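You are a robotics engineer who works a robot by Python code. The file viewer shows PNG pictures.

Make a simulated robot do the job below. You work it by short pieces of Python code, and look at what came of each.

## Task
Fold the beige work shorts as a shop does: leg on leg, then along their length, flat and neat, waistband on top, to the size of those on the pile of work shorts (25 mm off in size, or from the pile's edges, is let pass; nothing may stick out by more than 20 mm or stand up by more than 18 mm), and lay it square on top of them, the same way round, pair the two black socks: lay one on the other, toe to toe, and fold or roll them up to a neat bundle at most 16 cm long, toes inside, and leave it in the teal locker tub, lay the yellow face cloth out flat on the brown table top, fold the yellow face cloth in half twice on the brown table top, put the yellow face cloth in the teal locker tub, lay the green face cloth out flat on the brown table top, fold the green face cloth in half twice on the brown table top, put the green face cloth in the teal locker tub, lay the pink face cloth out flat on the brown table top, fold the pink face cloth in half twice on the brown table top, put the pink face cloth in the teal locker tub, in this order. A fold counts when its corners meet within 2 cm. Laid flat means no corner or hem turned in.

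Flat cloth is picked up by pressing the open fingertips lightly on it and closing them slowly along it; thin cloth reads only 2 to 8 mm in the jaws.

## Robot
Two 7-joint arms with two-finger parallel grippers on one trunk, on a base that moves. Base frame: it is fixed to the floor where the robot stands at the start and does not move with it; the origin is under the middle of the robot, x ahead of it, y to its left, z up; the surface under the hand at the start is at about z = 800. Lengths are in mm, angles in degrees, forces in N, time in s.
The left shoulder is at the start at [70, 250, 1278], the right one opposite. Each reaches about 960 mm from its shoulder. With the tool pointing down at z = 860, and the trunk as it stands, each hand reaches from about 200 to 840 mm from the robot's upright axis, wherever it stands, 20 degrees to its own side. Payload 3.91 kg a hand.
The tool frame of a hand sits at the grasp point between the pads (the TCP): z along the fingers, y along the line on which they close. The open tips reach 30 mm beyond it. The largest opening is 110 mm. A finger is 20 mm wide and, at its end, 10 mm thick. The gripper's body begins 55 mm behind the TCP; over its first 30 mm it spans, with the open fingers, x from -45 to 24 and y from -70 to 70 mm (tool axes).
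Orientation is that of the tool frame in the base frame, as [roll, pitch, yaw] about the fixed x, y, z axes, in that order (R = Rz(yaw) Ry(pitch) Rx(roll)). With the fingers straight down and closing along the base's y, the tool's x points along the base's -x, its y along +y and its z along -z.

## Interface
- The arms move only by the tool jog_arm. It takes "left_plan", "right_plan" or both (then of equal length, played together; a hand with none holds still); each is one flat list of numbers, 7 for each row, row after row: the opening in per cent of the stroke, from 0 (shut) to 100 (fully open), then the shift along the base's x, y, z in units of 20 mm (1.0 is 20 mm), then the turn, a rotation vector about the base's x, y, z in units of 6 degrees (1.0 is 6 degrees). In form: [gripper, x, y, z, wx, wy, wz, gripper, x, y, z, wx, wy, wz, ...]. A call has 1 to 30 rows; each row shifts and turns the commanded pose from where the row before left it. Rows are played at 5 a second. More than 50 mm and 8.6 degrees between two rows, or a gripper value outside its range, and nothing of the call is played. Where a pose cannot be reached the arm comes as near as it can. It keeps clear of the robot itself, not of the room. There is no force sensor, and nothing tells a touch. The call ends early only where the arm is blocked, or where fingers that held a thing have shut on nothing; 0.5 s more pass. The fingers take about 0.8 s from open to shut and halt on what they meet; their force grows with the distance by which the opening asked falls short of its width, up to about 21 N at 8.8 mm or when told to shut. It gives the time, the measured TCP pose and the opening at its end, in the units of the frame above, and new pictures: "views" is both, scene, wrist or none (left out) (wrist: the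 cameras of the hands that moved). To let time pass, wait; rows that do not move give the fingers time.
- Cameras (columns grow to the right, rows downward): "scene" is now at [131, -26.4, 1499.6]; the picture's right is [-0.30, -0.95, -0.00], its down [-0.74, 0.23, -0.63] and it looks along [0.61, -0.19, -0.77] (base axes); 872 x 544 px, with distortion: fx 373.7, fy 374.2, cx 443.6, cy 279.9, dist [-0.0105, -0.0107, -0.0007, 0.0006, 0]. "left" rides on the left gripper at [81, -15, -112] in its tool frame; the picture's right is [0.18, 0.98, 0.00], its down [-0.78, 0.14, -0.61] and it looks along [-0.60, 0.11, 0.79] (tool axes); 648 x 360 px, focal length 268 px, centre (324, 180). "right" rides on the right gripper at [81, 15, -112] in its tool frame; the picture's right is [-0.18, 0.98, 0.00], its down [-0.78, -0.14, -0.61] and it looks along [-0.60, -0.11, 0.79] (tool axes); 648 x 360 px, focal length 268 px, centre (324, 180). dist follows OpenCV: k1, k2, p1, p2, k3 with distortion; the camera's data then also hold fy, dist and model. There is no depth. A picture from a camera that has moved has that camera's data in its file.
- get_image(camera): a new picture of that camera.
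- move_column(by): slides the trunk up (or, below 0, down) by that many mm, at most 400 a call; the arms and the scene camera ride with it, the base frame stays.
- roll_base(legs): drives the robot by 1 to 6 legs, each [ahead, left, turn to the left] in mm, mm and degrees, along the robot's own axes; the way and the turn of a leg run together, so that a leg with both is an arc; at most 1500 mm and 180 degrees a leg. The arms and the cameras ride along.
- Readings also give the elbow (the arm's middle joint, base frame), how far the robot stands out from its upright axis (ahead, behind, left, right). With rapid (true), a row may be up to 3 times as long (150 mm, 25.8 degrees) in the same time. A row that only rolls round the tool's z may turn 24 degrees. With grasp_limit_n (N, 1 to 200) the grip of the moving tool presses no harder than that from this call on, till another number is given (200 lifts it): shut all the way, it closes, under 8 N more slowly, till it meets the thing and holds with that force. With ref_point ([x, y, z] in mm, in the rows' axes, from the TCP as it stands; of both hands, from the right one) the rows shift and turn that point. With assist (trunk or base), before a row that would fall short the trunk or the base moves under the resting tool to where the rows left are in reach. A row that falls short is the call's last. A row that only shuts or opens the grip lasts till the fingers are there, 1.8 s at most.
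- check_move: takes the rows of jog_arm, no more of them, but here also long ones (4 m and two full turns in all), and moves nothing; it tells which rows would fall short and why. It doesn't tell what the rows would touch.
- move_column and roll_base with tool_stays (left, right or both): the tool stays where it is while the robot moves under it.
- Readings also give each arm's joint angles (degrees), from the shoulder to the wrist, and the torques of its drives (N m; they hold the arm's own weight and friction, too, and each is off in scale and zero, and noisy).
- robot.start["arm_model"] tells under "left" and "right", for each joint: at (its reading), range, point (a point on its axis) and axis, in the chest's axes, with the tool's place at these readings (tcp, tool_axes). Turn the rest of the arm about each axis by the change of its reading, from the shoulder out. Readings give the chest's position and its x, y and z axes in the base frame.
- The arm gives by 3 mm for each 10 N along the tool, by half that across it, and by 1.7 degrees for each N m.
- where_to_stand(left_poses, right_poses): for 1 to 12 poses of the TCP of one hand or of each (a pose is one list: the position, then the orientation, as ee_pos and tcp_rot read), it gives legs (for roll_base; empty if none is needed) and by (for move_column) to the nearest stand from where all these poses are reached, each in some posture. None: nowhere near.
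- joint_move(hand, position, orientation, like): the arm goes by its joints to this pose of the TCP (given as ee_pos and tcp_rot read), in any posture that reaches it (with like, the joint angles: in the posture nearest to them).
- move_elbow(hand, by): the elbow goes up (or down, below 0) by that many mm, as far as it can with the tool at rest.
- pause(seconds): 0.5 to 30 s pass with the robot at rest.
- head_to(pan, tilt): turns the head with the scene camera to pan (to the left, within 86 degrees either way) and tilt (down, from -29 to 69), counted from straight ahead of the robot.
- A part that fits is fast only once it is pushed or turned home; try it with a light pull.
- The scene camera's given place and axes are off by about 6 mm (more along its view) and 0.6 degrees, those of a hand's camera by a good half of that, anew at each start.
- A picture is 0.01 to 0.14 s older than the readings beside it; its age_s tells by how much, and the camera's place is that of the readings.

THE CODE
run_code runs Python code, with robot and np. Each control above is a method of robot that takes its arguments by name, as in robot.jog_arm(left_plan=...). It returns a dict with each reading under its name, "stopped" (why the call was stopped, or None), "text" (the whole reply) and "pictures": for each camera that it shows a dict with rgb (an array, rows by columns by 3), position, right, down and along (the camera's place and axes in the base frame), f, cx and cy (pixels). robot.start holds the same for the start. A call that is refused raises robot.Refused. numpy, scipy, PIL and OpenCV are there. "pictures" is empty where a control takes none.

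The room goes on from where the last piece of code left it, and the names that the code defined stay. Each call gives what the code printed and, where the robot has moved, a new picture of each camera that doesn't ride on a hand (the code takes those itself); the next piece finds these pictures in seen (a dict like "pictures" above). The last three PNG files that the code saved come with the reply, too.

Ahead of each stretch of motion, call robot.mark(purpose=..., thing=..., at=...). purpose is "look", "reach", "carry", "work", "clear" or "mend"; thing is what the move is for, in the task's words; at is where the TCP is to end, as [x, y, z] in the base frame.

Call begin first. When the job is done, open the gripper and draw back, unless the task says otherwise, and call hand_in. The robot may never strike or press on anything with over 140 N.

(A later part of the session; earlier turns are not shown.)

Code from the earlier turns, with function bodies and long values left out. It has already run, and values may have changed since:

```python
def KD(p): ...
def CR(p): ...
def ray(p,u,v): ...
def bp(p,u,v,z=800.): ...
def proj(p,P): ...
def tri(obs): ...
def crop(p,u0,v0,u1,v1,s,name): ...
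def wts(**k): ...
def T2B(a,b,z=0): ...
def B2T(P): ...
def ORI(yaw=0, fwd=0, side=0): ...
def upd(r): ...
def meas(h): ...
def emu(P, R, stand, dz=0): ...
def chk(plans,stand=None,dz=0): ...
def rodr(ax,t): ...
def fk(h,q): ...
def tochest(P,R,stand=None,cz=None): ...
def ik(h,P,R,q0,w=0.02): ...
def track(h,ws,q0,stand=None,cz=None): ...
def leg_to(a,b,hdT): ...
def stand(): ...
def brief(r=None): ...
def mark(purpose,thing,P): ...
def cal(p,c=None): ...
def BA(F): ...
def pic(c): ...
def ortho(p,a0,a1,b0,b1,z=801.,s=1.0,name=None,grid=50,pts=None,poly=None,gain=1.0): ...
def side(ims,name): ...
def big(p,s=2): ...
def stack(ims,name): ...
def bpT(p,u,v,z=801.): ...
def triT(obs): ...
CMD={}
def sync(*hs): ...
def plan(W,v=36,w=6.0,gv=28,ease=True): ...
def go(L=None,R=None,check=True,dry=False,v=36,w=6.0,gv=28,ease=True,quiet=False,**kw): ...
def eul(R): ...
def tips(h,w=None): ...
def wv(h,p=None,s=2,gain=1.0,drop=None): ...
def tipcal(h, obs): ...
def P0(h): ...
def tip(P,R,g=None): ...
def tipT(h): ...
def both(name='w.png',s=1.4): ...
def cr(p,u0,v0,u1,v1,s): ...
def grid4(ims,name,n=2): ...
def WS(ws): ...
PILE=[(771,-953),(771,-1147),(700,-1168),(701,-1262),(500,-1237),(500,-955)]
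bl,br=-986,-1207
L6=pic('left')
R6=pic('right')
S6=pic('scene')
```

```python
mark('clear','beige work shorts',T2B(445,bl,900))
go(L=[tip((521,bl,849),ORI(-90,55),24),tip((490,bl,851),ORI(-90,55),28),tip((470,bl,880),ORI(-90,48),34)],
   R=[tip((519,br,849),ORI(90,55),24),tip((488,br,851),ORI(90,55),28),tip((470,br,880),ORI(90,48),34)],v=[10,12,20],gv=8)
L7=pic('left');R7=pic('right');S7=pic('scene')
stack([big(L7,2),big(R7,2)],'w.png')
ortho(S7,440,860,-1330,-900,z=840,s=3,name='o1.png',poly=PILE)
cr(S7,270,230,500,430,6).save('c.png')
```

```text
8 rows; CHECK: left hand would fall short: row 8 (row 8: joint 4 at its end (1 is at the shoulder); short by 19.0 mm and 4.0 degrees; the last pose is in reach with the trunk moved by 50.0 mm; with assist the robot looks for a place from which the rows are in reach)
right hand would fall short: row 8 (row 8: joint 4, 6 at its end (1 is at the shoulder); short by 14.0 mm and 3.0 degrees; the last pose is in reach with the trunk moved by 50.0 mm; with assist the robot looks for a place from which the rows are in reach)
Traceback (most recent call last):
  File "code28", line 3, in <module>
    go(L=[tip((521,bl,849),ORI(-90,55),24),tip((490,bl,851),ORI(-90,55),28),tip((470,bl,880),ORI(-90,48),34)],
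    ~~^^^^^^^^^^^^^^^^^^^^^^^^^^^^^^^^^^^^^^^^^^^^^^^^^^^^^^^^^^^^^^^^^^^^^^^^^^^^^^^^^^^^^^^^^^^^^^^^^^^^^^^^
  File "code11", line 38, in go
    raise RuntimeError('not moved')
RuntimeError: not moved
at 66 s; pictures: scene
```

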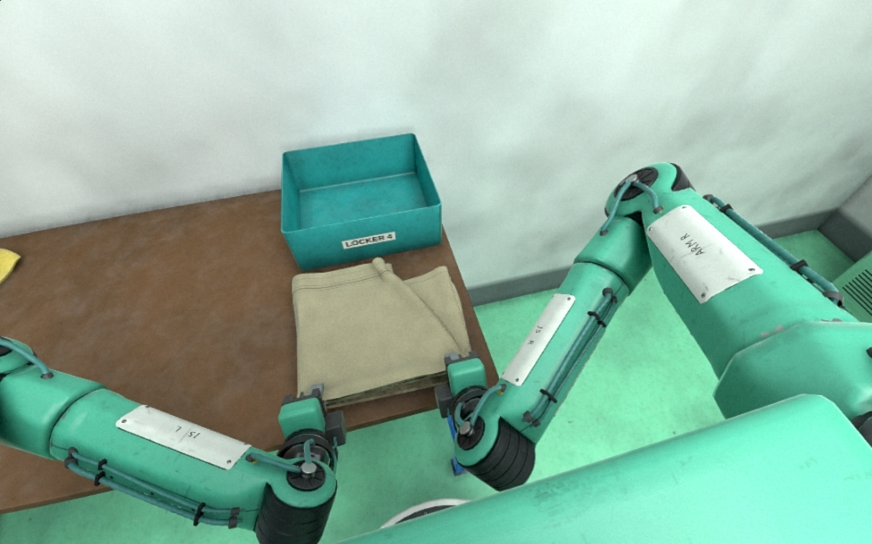

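```python
mark('clear','beige work shorts',T2B(465,bl,895))
go(L=[tip((521,bl,849),ORI(-90,55),24),tip((490,bl,850),ORI(-90,53),28),tip((480,bl,872),ORI(-90,35),34)],
   R=[tip((519,br,849),ORI(90,55),24),tip((488,br,850),ORI(90,53),28),tip((480,br,872),ORI(90,35),34)],v=[10,12,20],gv=8)
L7=pic('left');R7=pic('right');S7=pic('scene')
stack([big(L7,2),big(R7,2)],'w.png')
ortho(S7,440,860,-1330,-900,z=840,s=3,name='o1.png',poly=PILE)
cr(S7,270,230,500,430,6).save('c.png')
```

```text
9 rows; CHECK: left hand would fall short: row 8, 9 (row 8: joint 4 at its end (1 is at the shoulder); short by 8.0 mm and 4.0 degrees; the last pose is in reach with the trunk moved by 50.0 mm; with assist the robot looks for a place from which the rows are in reach)
right hand would fall short: row 9 (row 9: joint 4 at its end (1 is at the shoulder); short by 5.0 mm and 2.0 degrees; the last pose is in reach with the trunk moved by 50.0 mm; with assist the robot looks for a place from which the rows are in reach)
Traceback (most recent call last):
  File "code29", line 3, in <module>
    go(L=[tip((521,bl,849),ORI(-90,55),24),tip((490,bl,850),ORI(-90,53),28),tip((480,bl,872),ORI(-90,35),34)],
    ~~^^^^^^^^^^^^^^^^^^^^^^^^^^^^^^^^^^^^^^^^^^^^^^^^^^^^^^^^^^^^^^^^^^^^^^^^^^^^^^^^^^^^^^^^^^^^^^^^^^^^^^^^
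  File "code11", line 38, in go
    raise RuntimeError('not moved')
RuntimeError: not moved
at 66 s; pictures: scene
```

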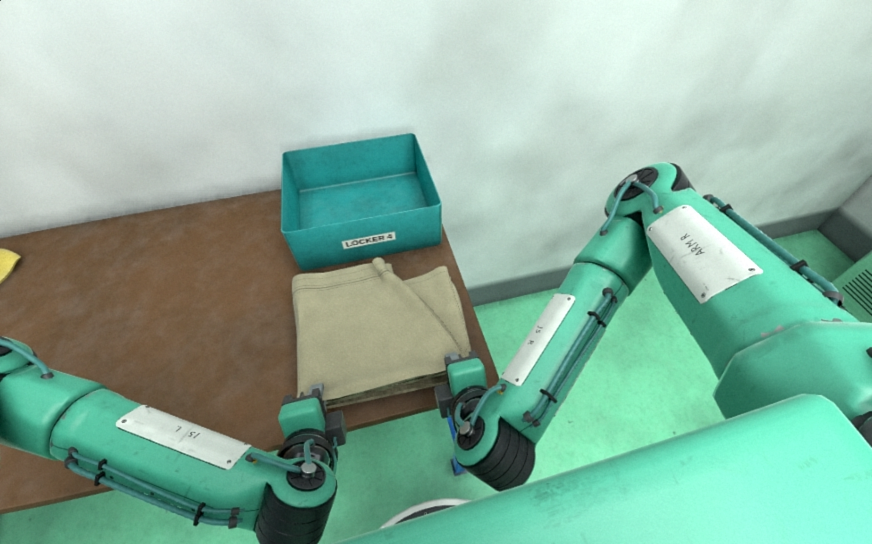

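```python
mark('clear','beige work shorts',T2B(462,bl,865))
go(L=[tip((521,bl,849),ORI(-90,55),24),tip((487,bl,849),ORI(-90,55),28)],
   R=[tip((519,br,849),ORI(90,55),24),tip((486,br,849),ORI(90,55),28)],v=[10,10],gv=8)
L7=pic('left');R7=pic('right');S7=pic('scene')
stack([big(L7,2),big(R7,2)],'w.png')
ortho(S7,440,860,-1330,-900,z=840,s=3,name='o1.png',poly=PILE)
cr(S7,270,230,500,430,6).save('c.png')
```

```text
left 7 rows T [ 462.4 -984.5  866.1] lag [ 0.   1.5 -0.1] rot 0.3 w 28.5 q [  61   30 -122  141  -11 -112   24]
right 7 rows T [  462.2 -1206.    866.6] lag [0.8 1.  0.4] rot 0.2 w 26.5 q [  70   22 -130  140   -2 -114   36]
at 68 s; pictures: scene, w.png, o1.png, c.png
```

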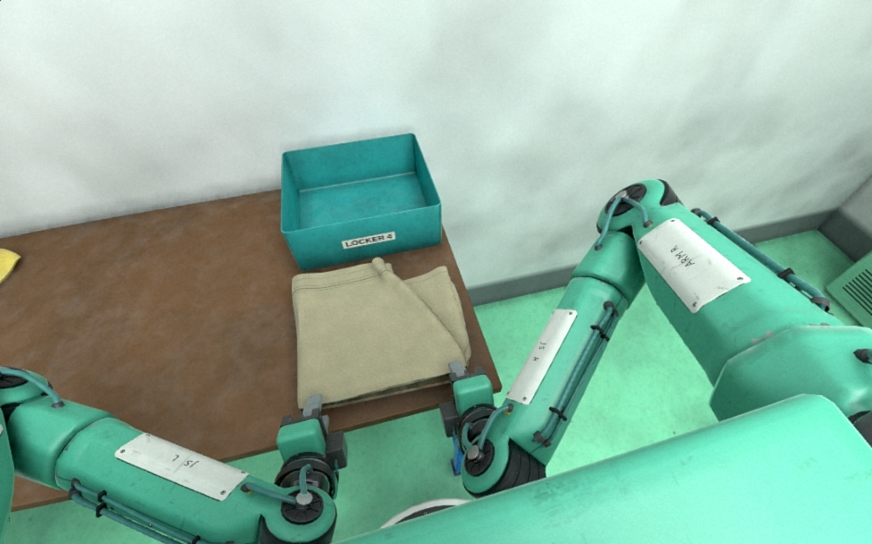

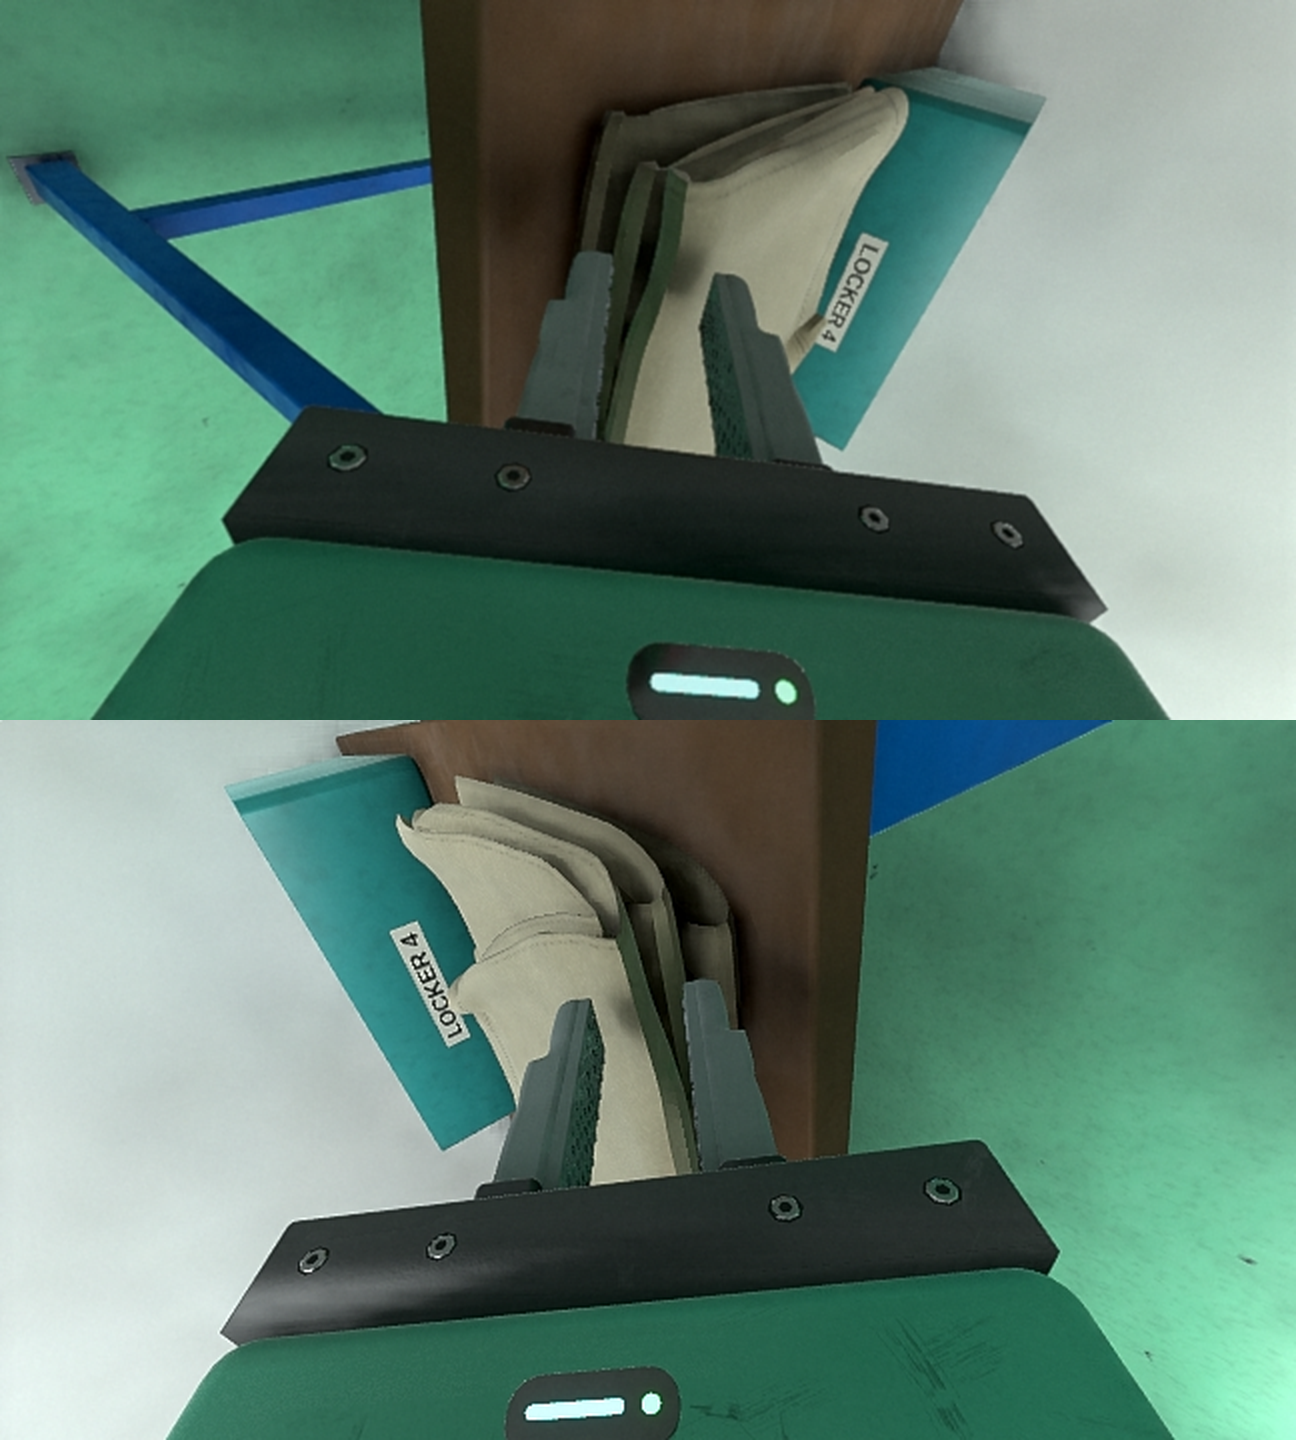

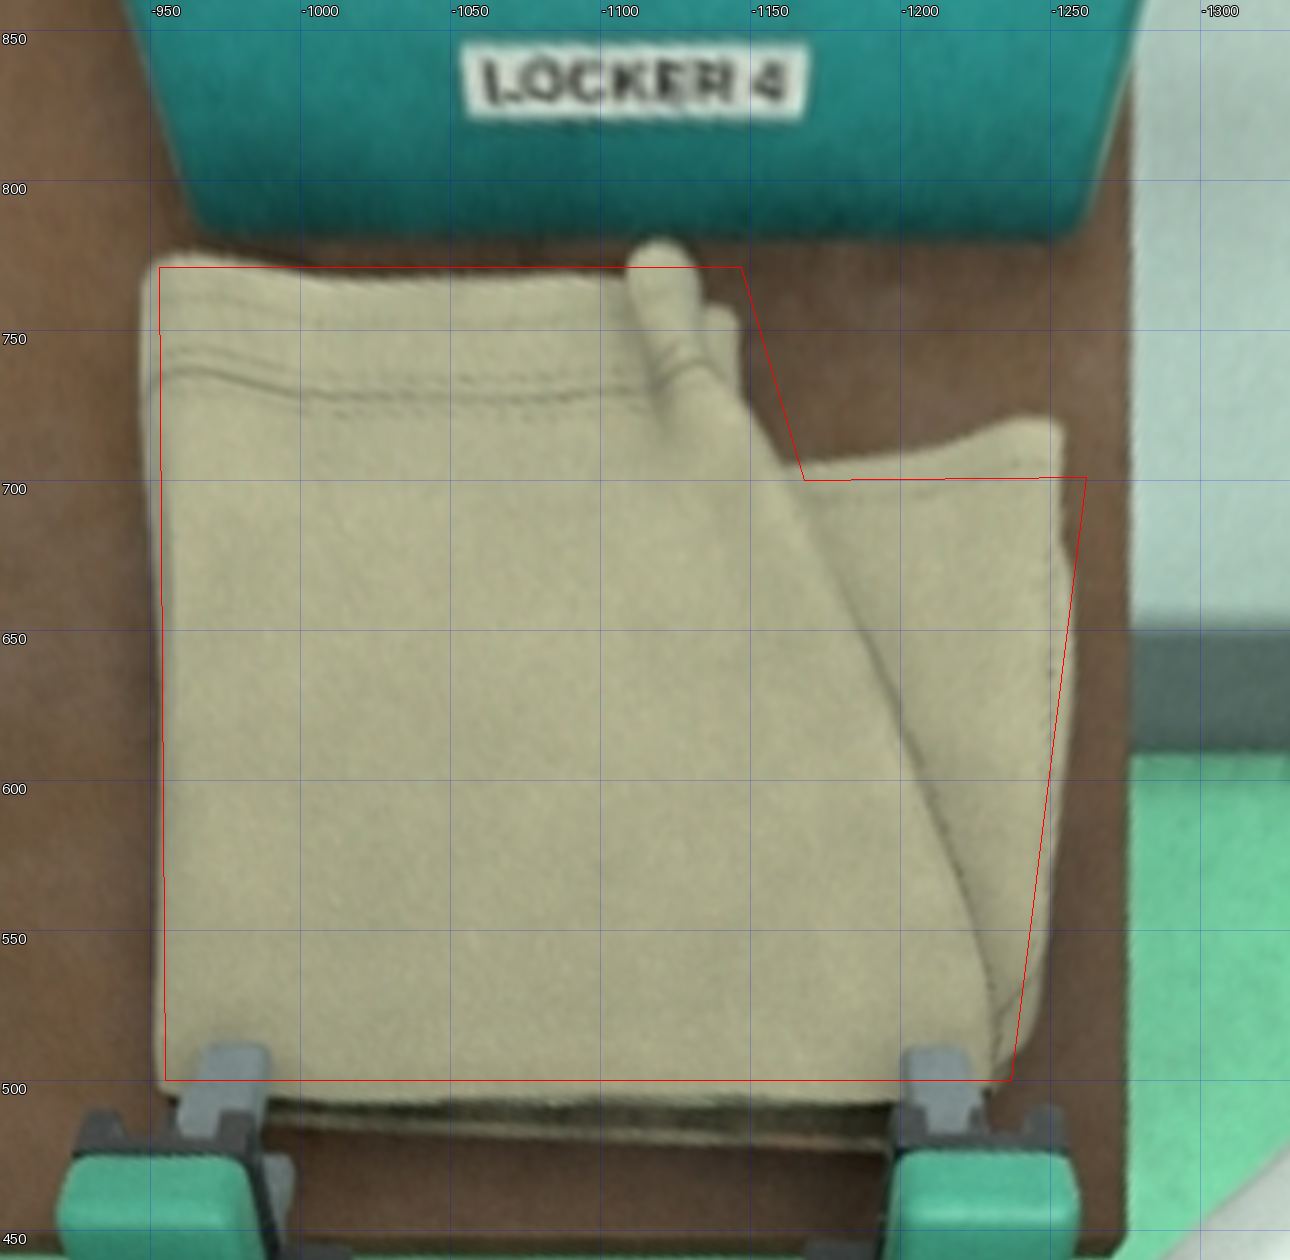

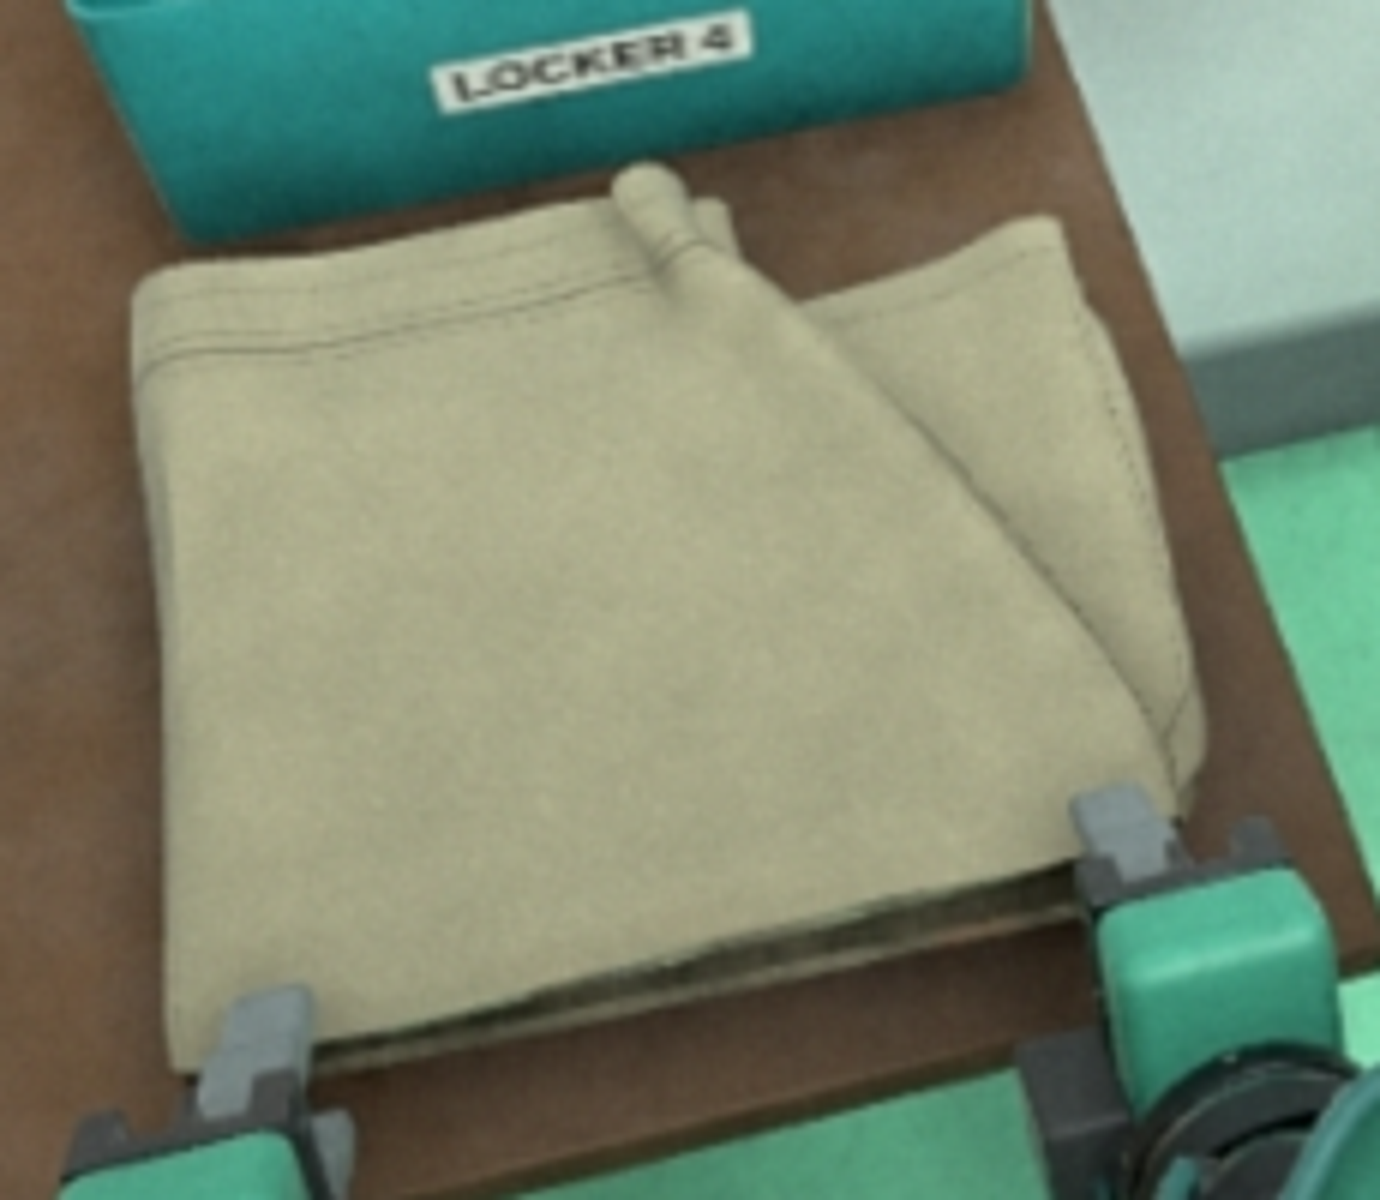

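```python
def bpA(p,u,v,a):
    o,d=ray(p,u-.5,v-.5);o=B2T(o);d=B2T(d);return (o+d*(a-o[0])/d[0]).round(1)
side([cr(R7,185,35,285,205,7),cr(L7,370,30,470,200,7)],'a.png')
print('curl',triT([(S7,378.3,257.5),(L7,411.5,158),(R7,225.5,135)]),bpA(L7,412,158,766),bpA(R7,225,135,766))
print('band',bpA(R7,246,166,768),bpA(L7,416,126,768),bpA(L7,423,106,768))
print('left loop',bpA(L7,454,52,768))
print('hem corner',triT([(S7,446.5,266.5),(R7,199,48)]),bpA(R7,199,48,710),bpA(R7,221,82,705),bpA(R7,236,108,705))
print('near edge',triT([(S7,299.5,407),(L7,344,91)]),triT([(S7,466,366),(R7,308,109)]))
```

```text
curl (array([  771.2, -1121.1,   852.7]), array([4.2, 3.8, 3.2])) [  766.  -1113.8   853.9] [  766.  -1124.9   857.1]
band [  768.  -1060.2   846.9] [  768.  -1063.2   839.5] [  768.  -1031.6   837.5]
left loop [ 768.  -955.1  847.3]
hem corner (array([  706.8, -1251. ,   852.5]), array([0.9, 0.9])) [  710.  -1249.7   851.5] [  705.  -1210.9   844.7] [  705.  -1176.3   839.8]
near edge (array([ 496.9, -955.1,  845. ]), array([0.6, 0.6])) (array([  494.8, -1228.6,   848.1]), array([1.1, 1.1]))
at 68 s; pictures: a.png
```

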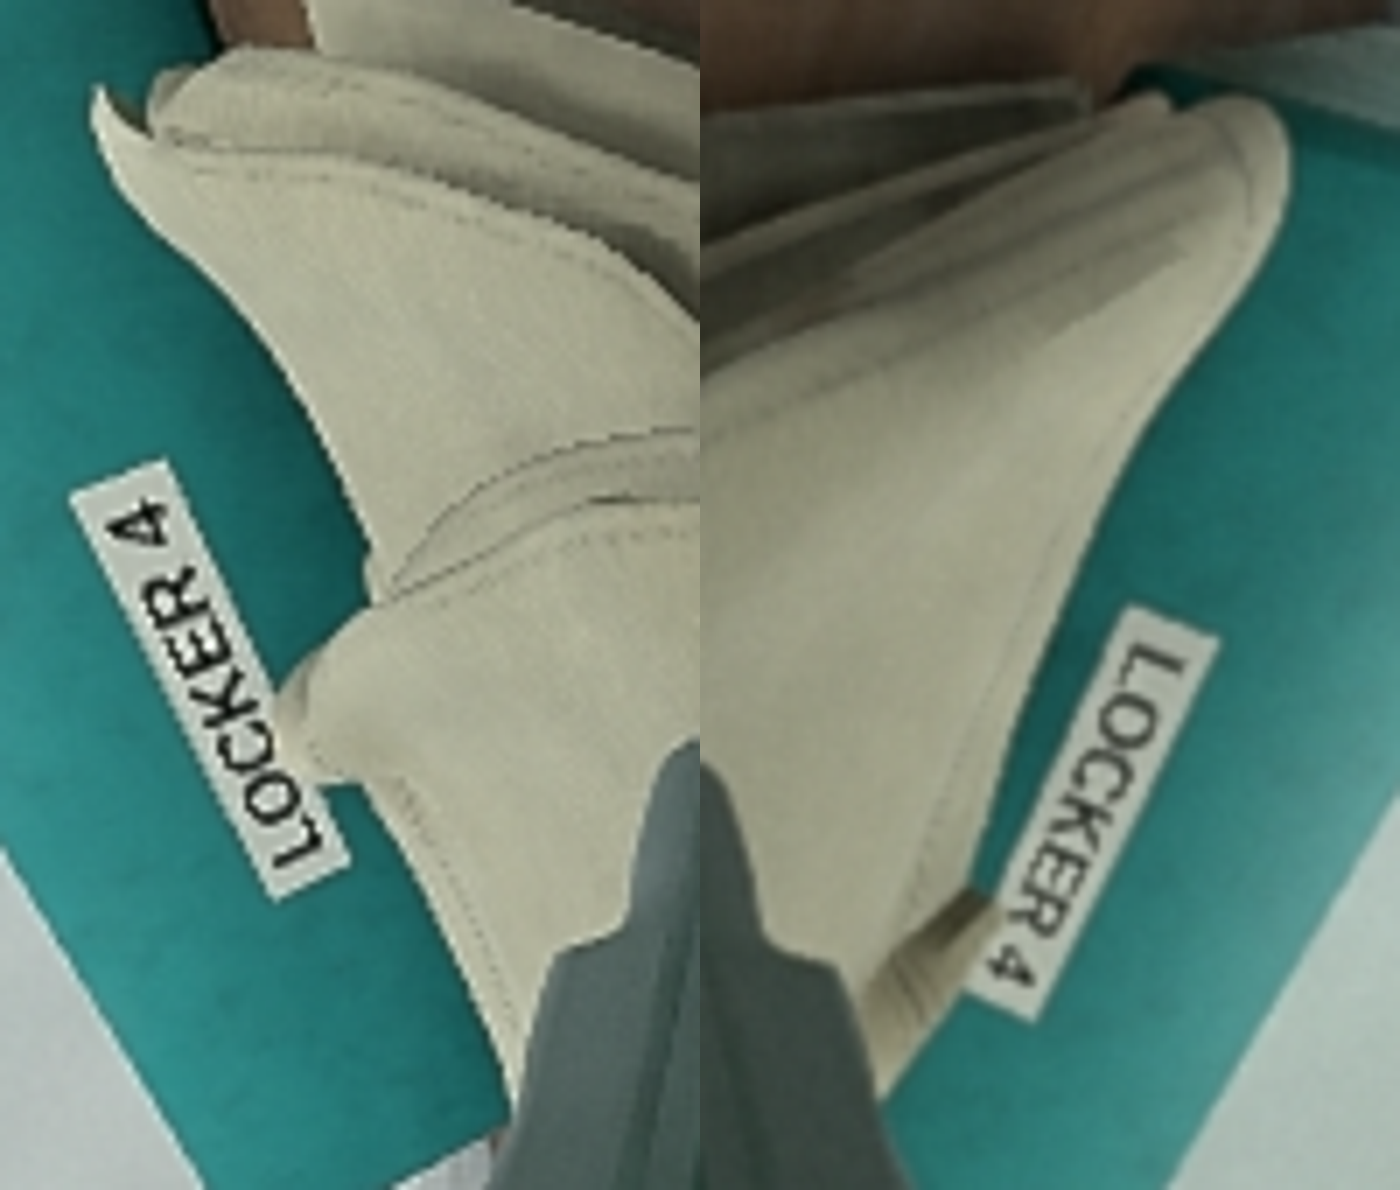

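```python
mark('clear','beige work shorts',T2B(462,br,935))
r=upd(robot.move_column(by=70));sync()
mark('reach','waistband corner of the beige work shorts',T2B(748,-1085,885))
go(L=[((520,-930,990),ORI(-50,25),45),((600,-860,1020),ORI(0,0),56)],R=[((580,-1170,950),ORI(55,30),14),tip((752,-1085,858),ORI(0,8,-5),0)],w=7)
R8=pic('right');big(R8,2).save('w.png')
ortho(R8,680,820,-1280,-1020,z=840,s=5,name='o1.png',grid=20)
```

```text
17 rows; CHECK: left hand would fall short: row 4 (row 4: joint 4 at its end (1 is at the shoulder); short by 12.0 mm and 6.0 degrees; another posture of the arm reaches the last pose; with assist the robot looks for a place from which the rows are in reach)
Traceback (most recent call last):
  File "code32", line 5, in <module>
    go(L=[((520,-930,990),ORI(-50,25),45),((600,-860,1020),ORI(0,0),56)],R=[((580,-1170,950),ORI(55,30),14),tip((752,-1085,858),ORI(0,8,-5),0)],w=7)
    ~~^^^^^^^^^^^^^^^^^^^^^^^^^^^^^^^^^^^^^^^^^^^^^^^^^^^^^^^^^^^^^^^^^^^^^^^^^^^^^^^^^^^^^^^^^^^^^^^^^^^^^^^^^^^^^^^^^^^^^^^^^^^^^^^^^^^^^^^^^^^^^^
  File "code11", line 38, in go
    raise RuntimeError('not moved')
RuntimeError: not moved
at 70 s; pictures: scene
```

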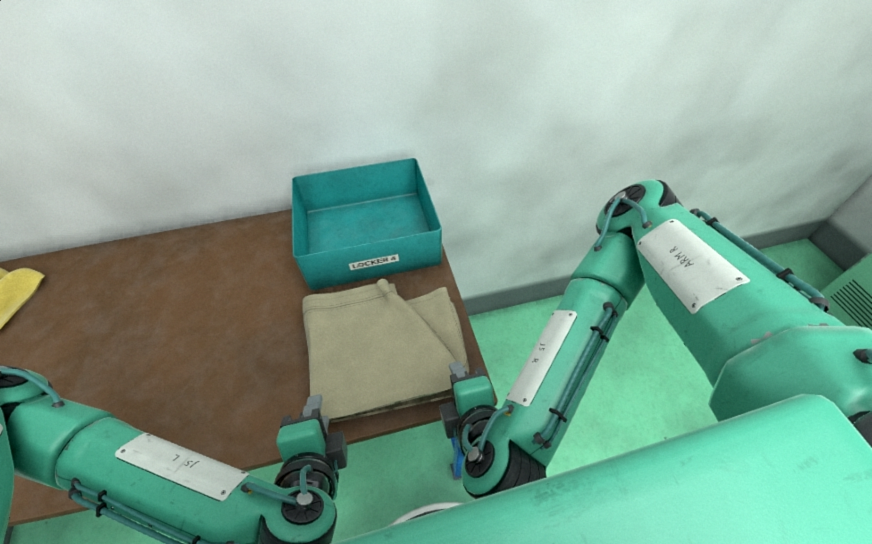

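```python
mark('reach','waistband corner of the beige work shorts',T2B(748,-1085,885))
go(L=[((560,-950,945),ORI(-55,28),45),((600,-860,990),ORI(0,0),56)],R=[((580,-1170,945),ORI(55,30),14),tip((752,-1085,858),ORI(0,8,-5),0)],w=7)
R8=pic('right');big(R8,2).save('w.png')
ortho(R8,680,820,-1280,-1020,z=840,s=5,name='o1.png',grid=20)
```

```text
left 16 rows T [ 599.7 -860.4  990.4] lag [-0.3 -0.4  0.4] rot 0.5 w 56.2 q [ 65  54 -76 119  74 -92  64]
right 16 rows T [  747.7 -1081.9   888. ] lag [-0.1  0.5  0.4] rot 0.4 w 0.0 q [ 64   8 -82  74  55 -88  64]
at 74 s; pictures: scene, w.png, o1.png
```

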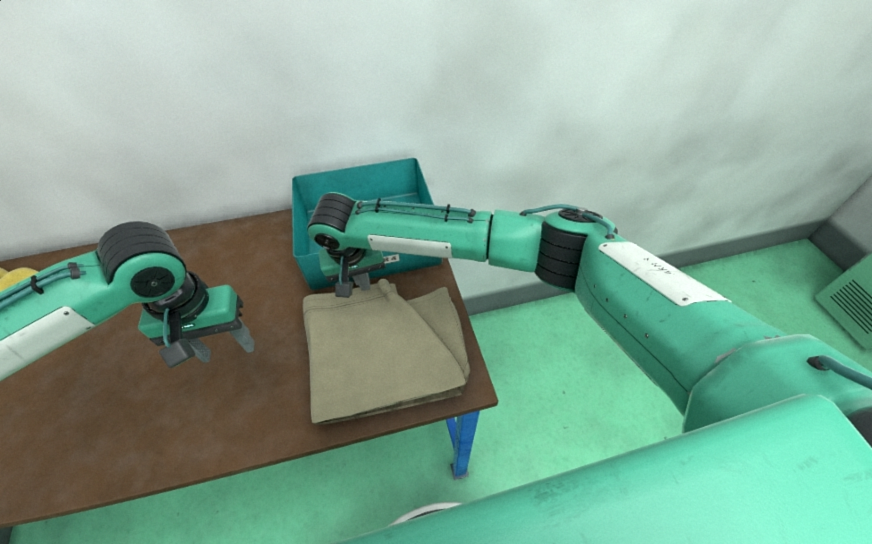

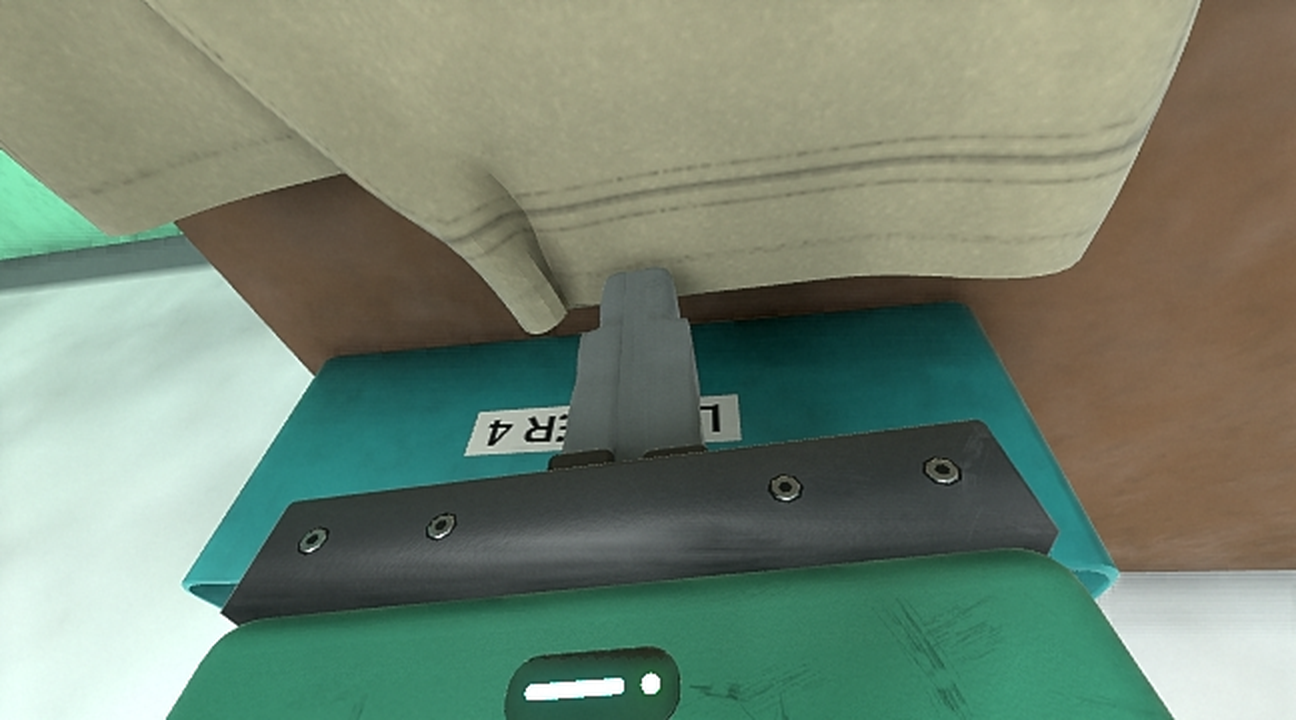

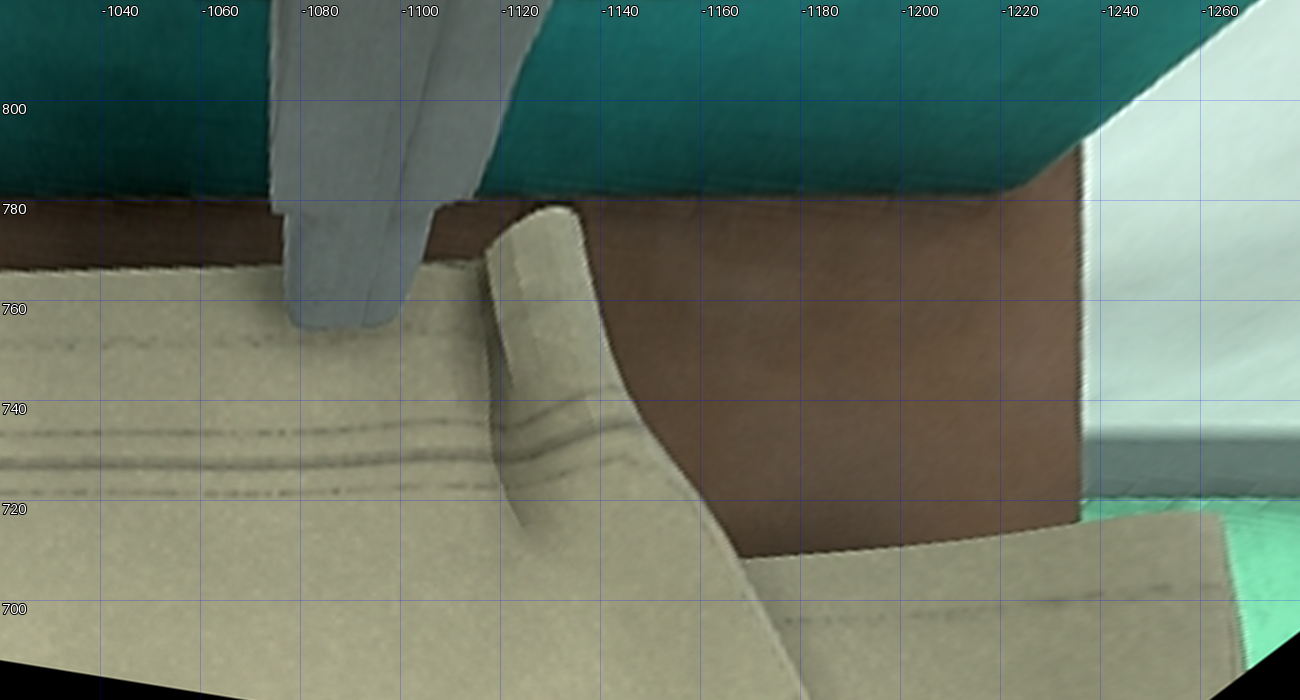

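```python
mark('work','smooth the waistband corner of the beige work shorts',T2B(748,-1110,865))
O=ORI(0,8,-5)
go(R=[tip((753,-1090,836),O)],v=9)
for z in (833,830,828):
    lag=meas('right')[0][2]-CMD['right'][0][2]
    if lag>1.5: break
    go(R=[tip((753,-1090,z),O)])
print(tipT('right'))
big(pic('right'),2).save('w.png')
```

```text
right 3 rows T [  748.7 -1085.8   867.4] lag [-0.1  1.6  1.8] rot 0.4 w 0.0 q [ 63   8 -83  72  54 -85  63]
[  752.9 -1088.4   837.8]
at 75 s; pictures: scene, w.png
```

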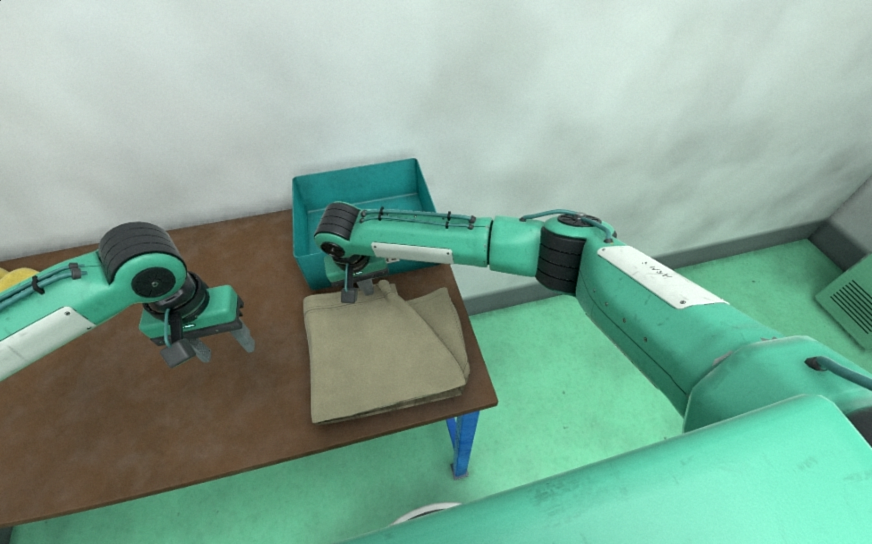

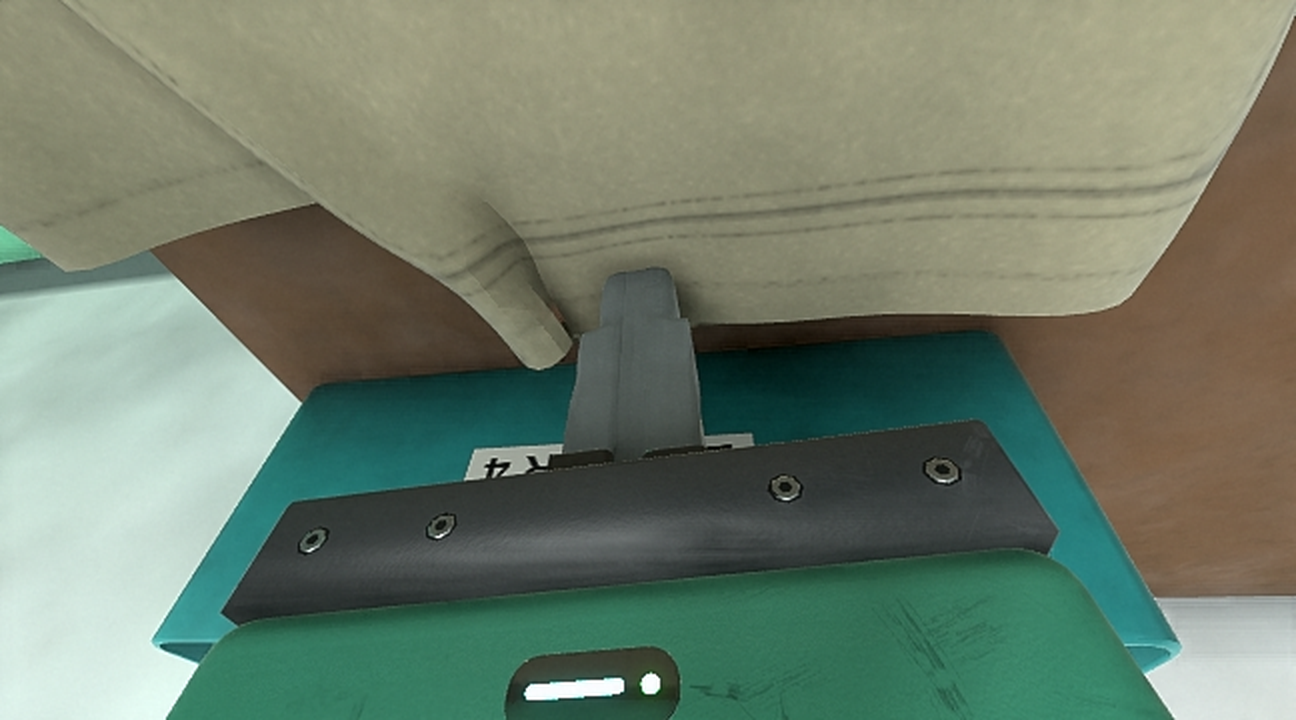

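```python
go(R=[tip((753,-1112,837.4),O,44)],gv=5,ease=False)
a=big(pic('right'),1.4)
O2=ORI(0,8,1)
go(R=[tip((753,-1112,835),O2,44)],w=3)
side([a,big(pic('right'),1.4)],'w.png')
```

```text
right 9 rows T [  748.8 -1107.7   869.5] lag [-0.   1.7  2.5] rot 0.4 w 43.7 q [ 63  11 -82  74  54 -85  63]
right 3 rows T [  748.4 -1111.    866.8] lag [-0.4  1.6  2.1] rot 0.2 w 43.7 q [ 61  14 -80  77  55 -81  62]
at 78 s; pictures: scene, w.png
```

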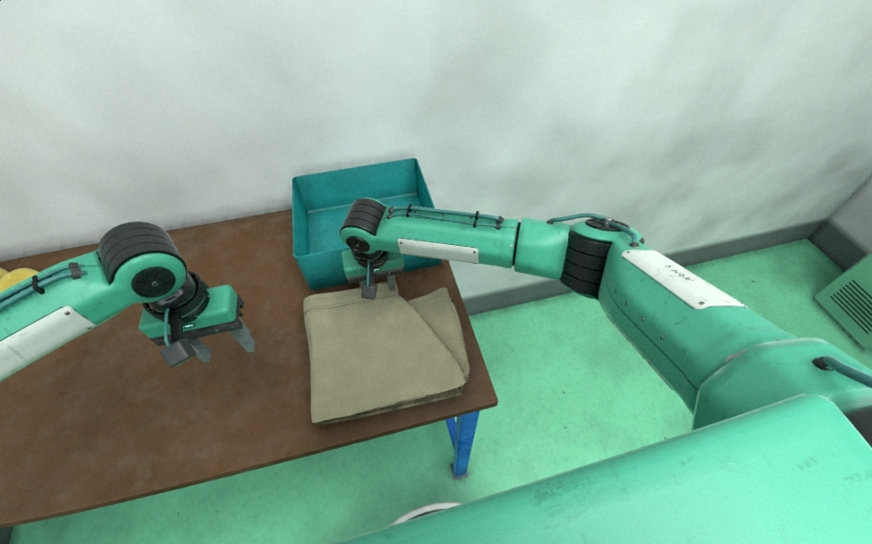

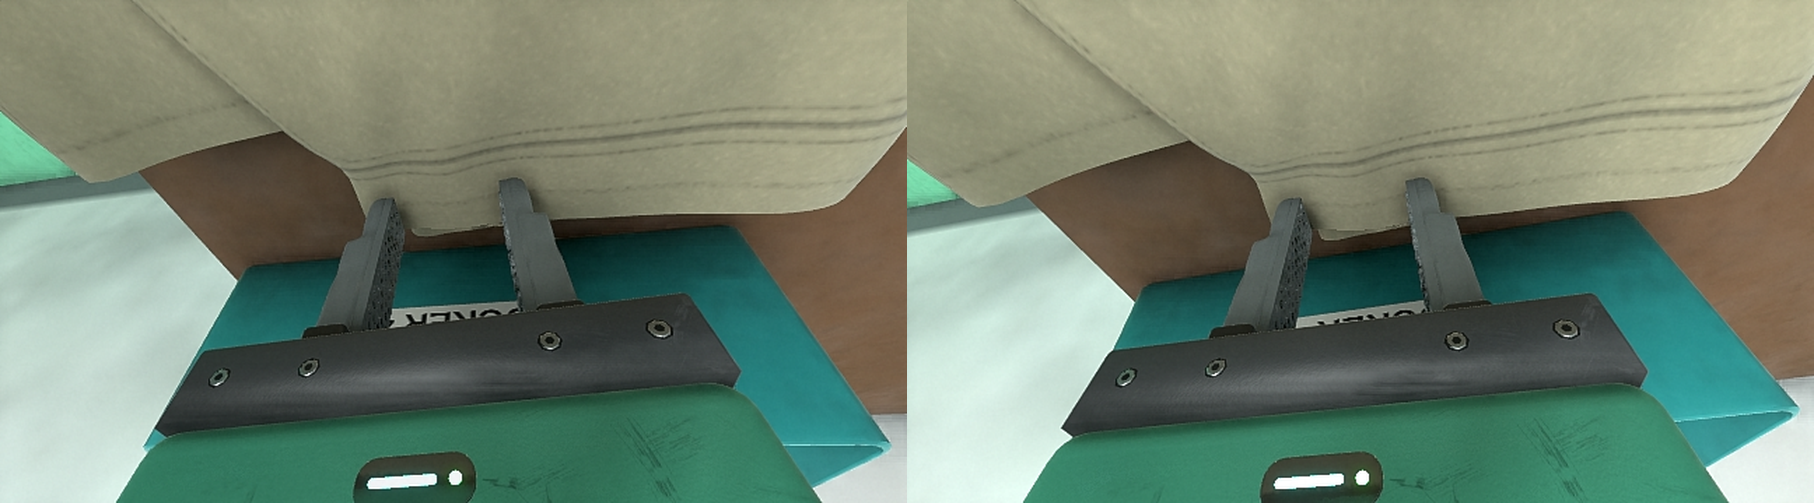

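```python
mark('work','pat down the hem corner of the beige work shorts',T2B(688,-1225,858))
O3=ORI(0,4,0)
go(R=[tip((748,-1120,868),O2,44),tip((698,-1215,872),O3,36),tip((692,-1226,850),O3,36)],v=[16,30,14])
a=big(pic('right'),1.4)
go(R=[tip((692,-1226,833),O3,36)],v=8)
for z in (829,826,823):
    lag=meas('right')[0][2]-CMD['right'][0][2]
    if lag>1.8: break
    go(R=[tip((692,-1226,z),O3)])
print(tipT('right'))
side([a,big(pic('right'),1.4)],'w.png')
```

```text
right 8 rows T [  689.3 -1225.3   880.8] lag [-0.7  0.7  0.9] rot 0.3 w 37.8 q [ 59  31 -79  95  60 -85  62]
right 3 rows T [  689.9 -1225.3   865. ] lag [-0.   0.7  2.1] rot 0.4 w 34.7 q [ 58  31 -80  94  58 -84  62]
[  692.  -1225.4   835.1]
at 81 s; pictures: scene, w.png
```

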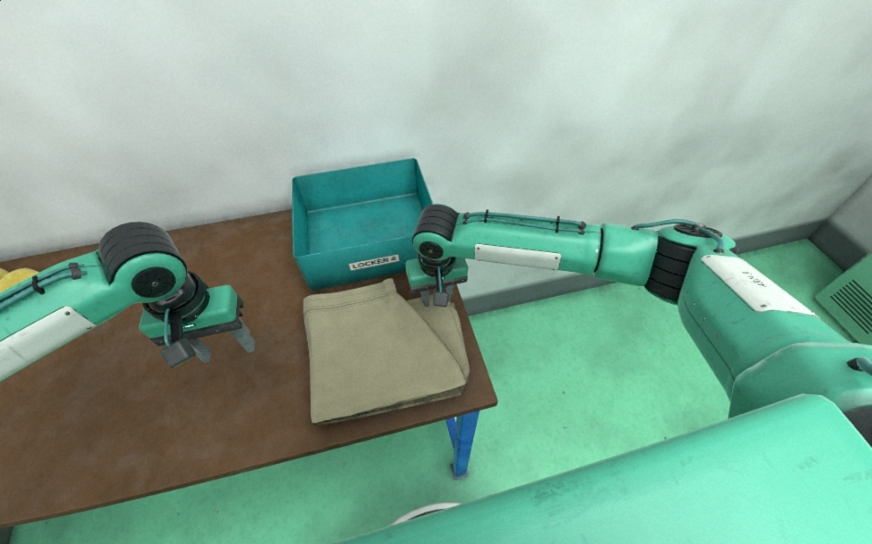

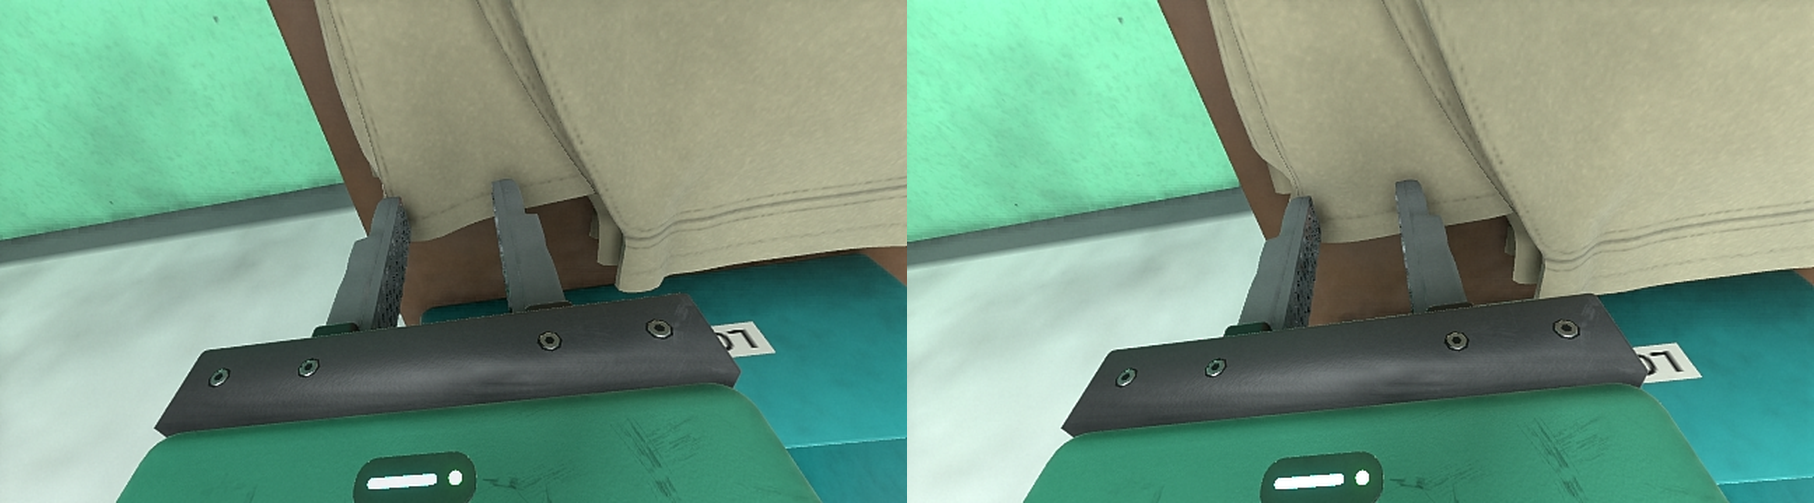

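```python
mark('clear','beige work shorts',T2B(600,-1290,990))
go(R=[tip((685,-1232,875),O3,40),((600,-1290,990),ORI(0,0),56)],v=[20,36])
R9=pic('right');S9=pic('scene');L9=pic('left')
side([big(L9,1.4),big(R9,1.4)],'w.png')
side([ortho(S9,440,860,-1330,-900,z=842,s=2,poly=PILE),ortho(R9,440,860,-1330,-900,z=842,s=2,poly=PILE)],'o1.png')
cr(S9,280,250,500,440,6).save('c.png')
```

```text
right 6 rows T [  599.9 -1289.1   991.2] lag [-0.1  0.9  1.2] rot 0.2 w 55.8 q [ 63  46 -73 118  72 -96  68]
at 83 s; pictures: scene, w.png, o1.png, c.png
```

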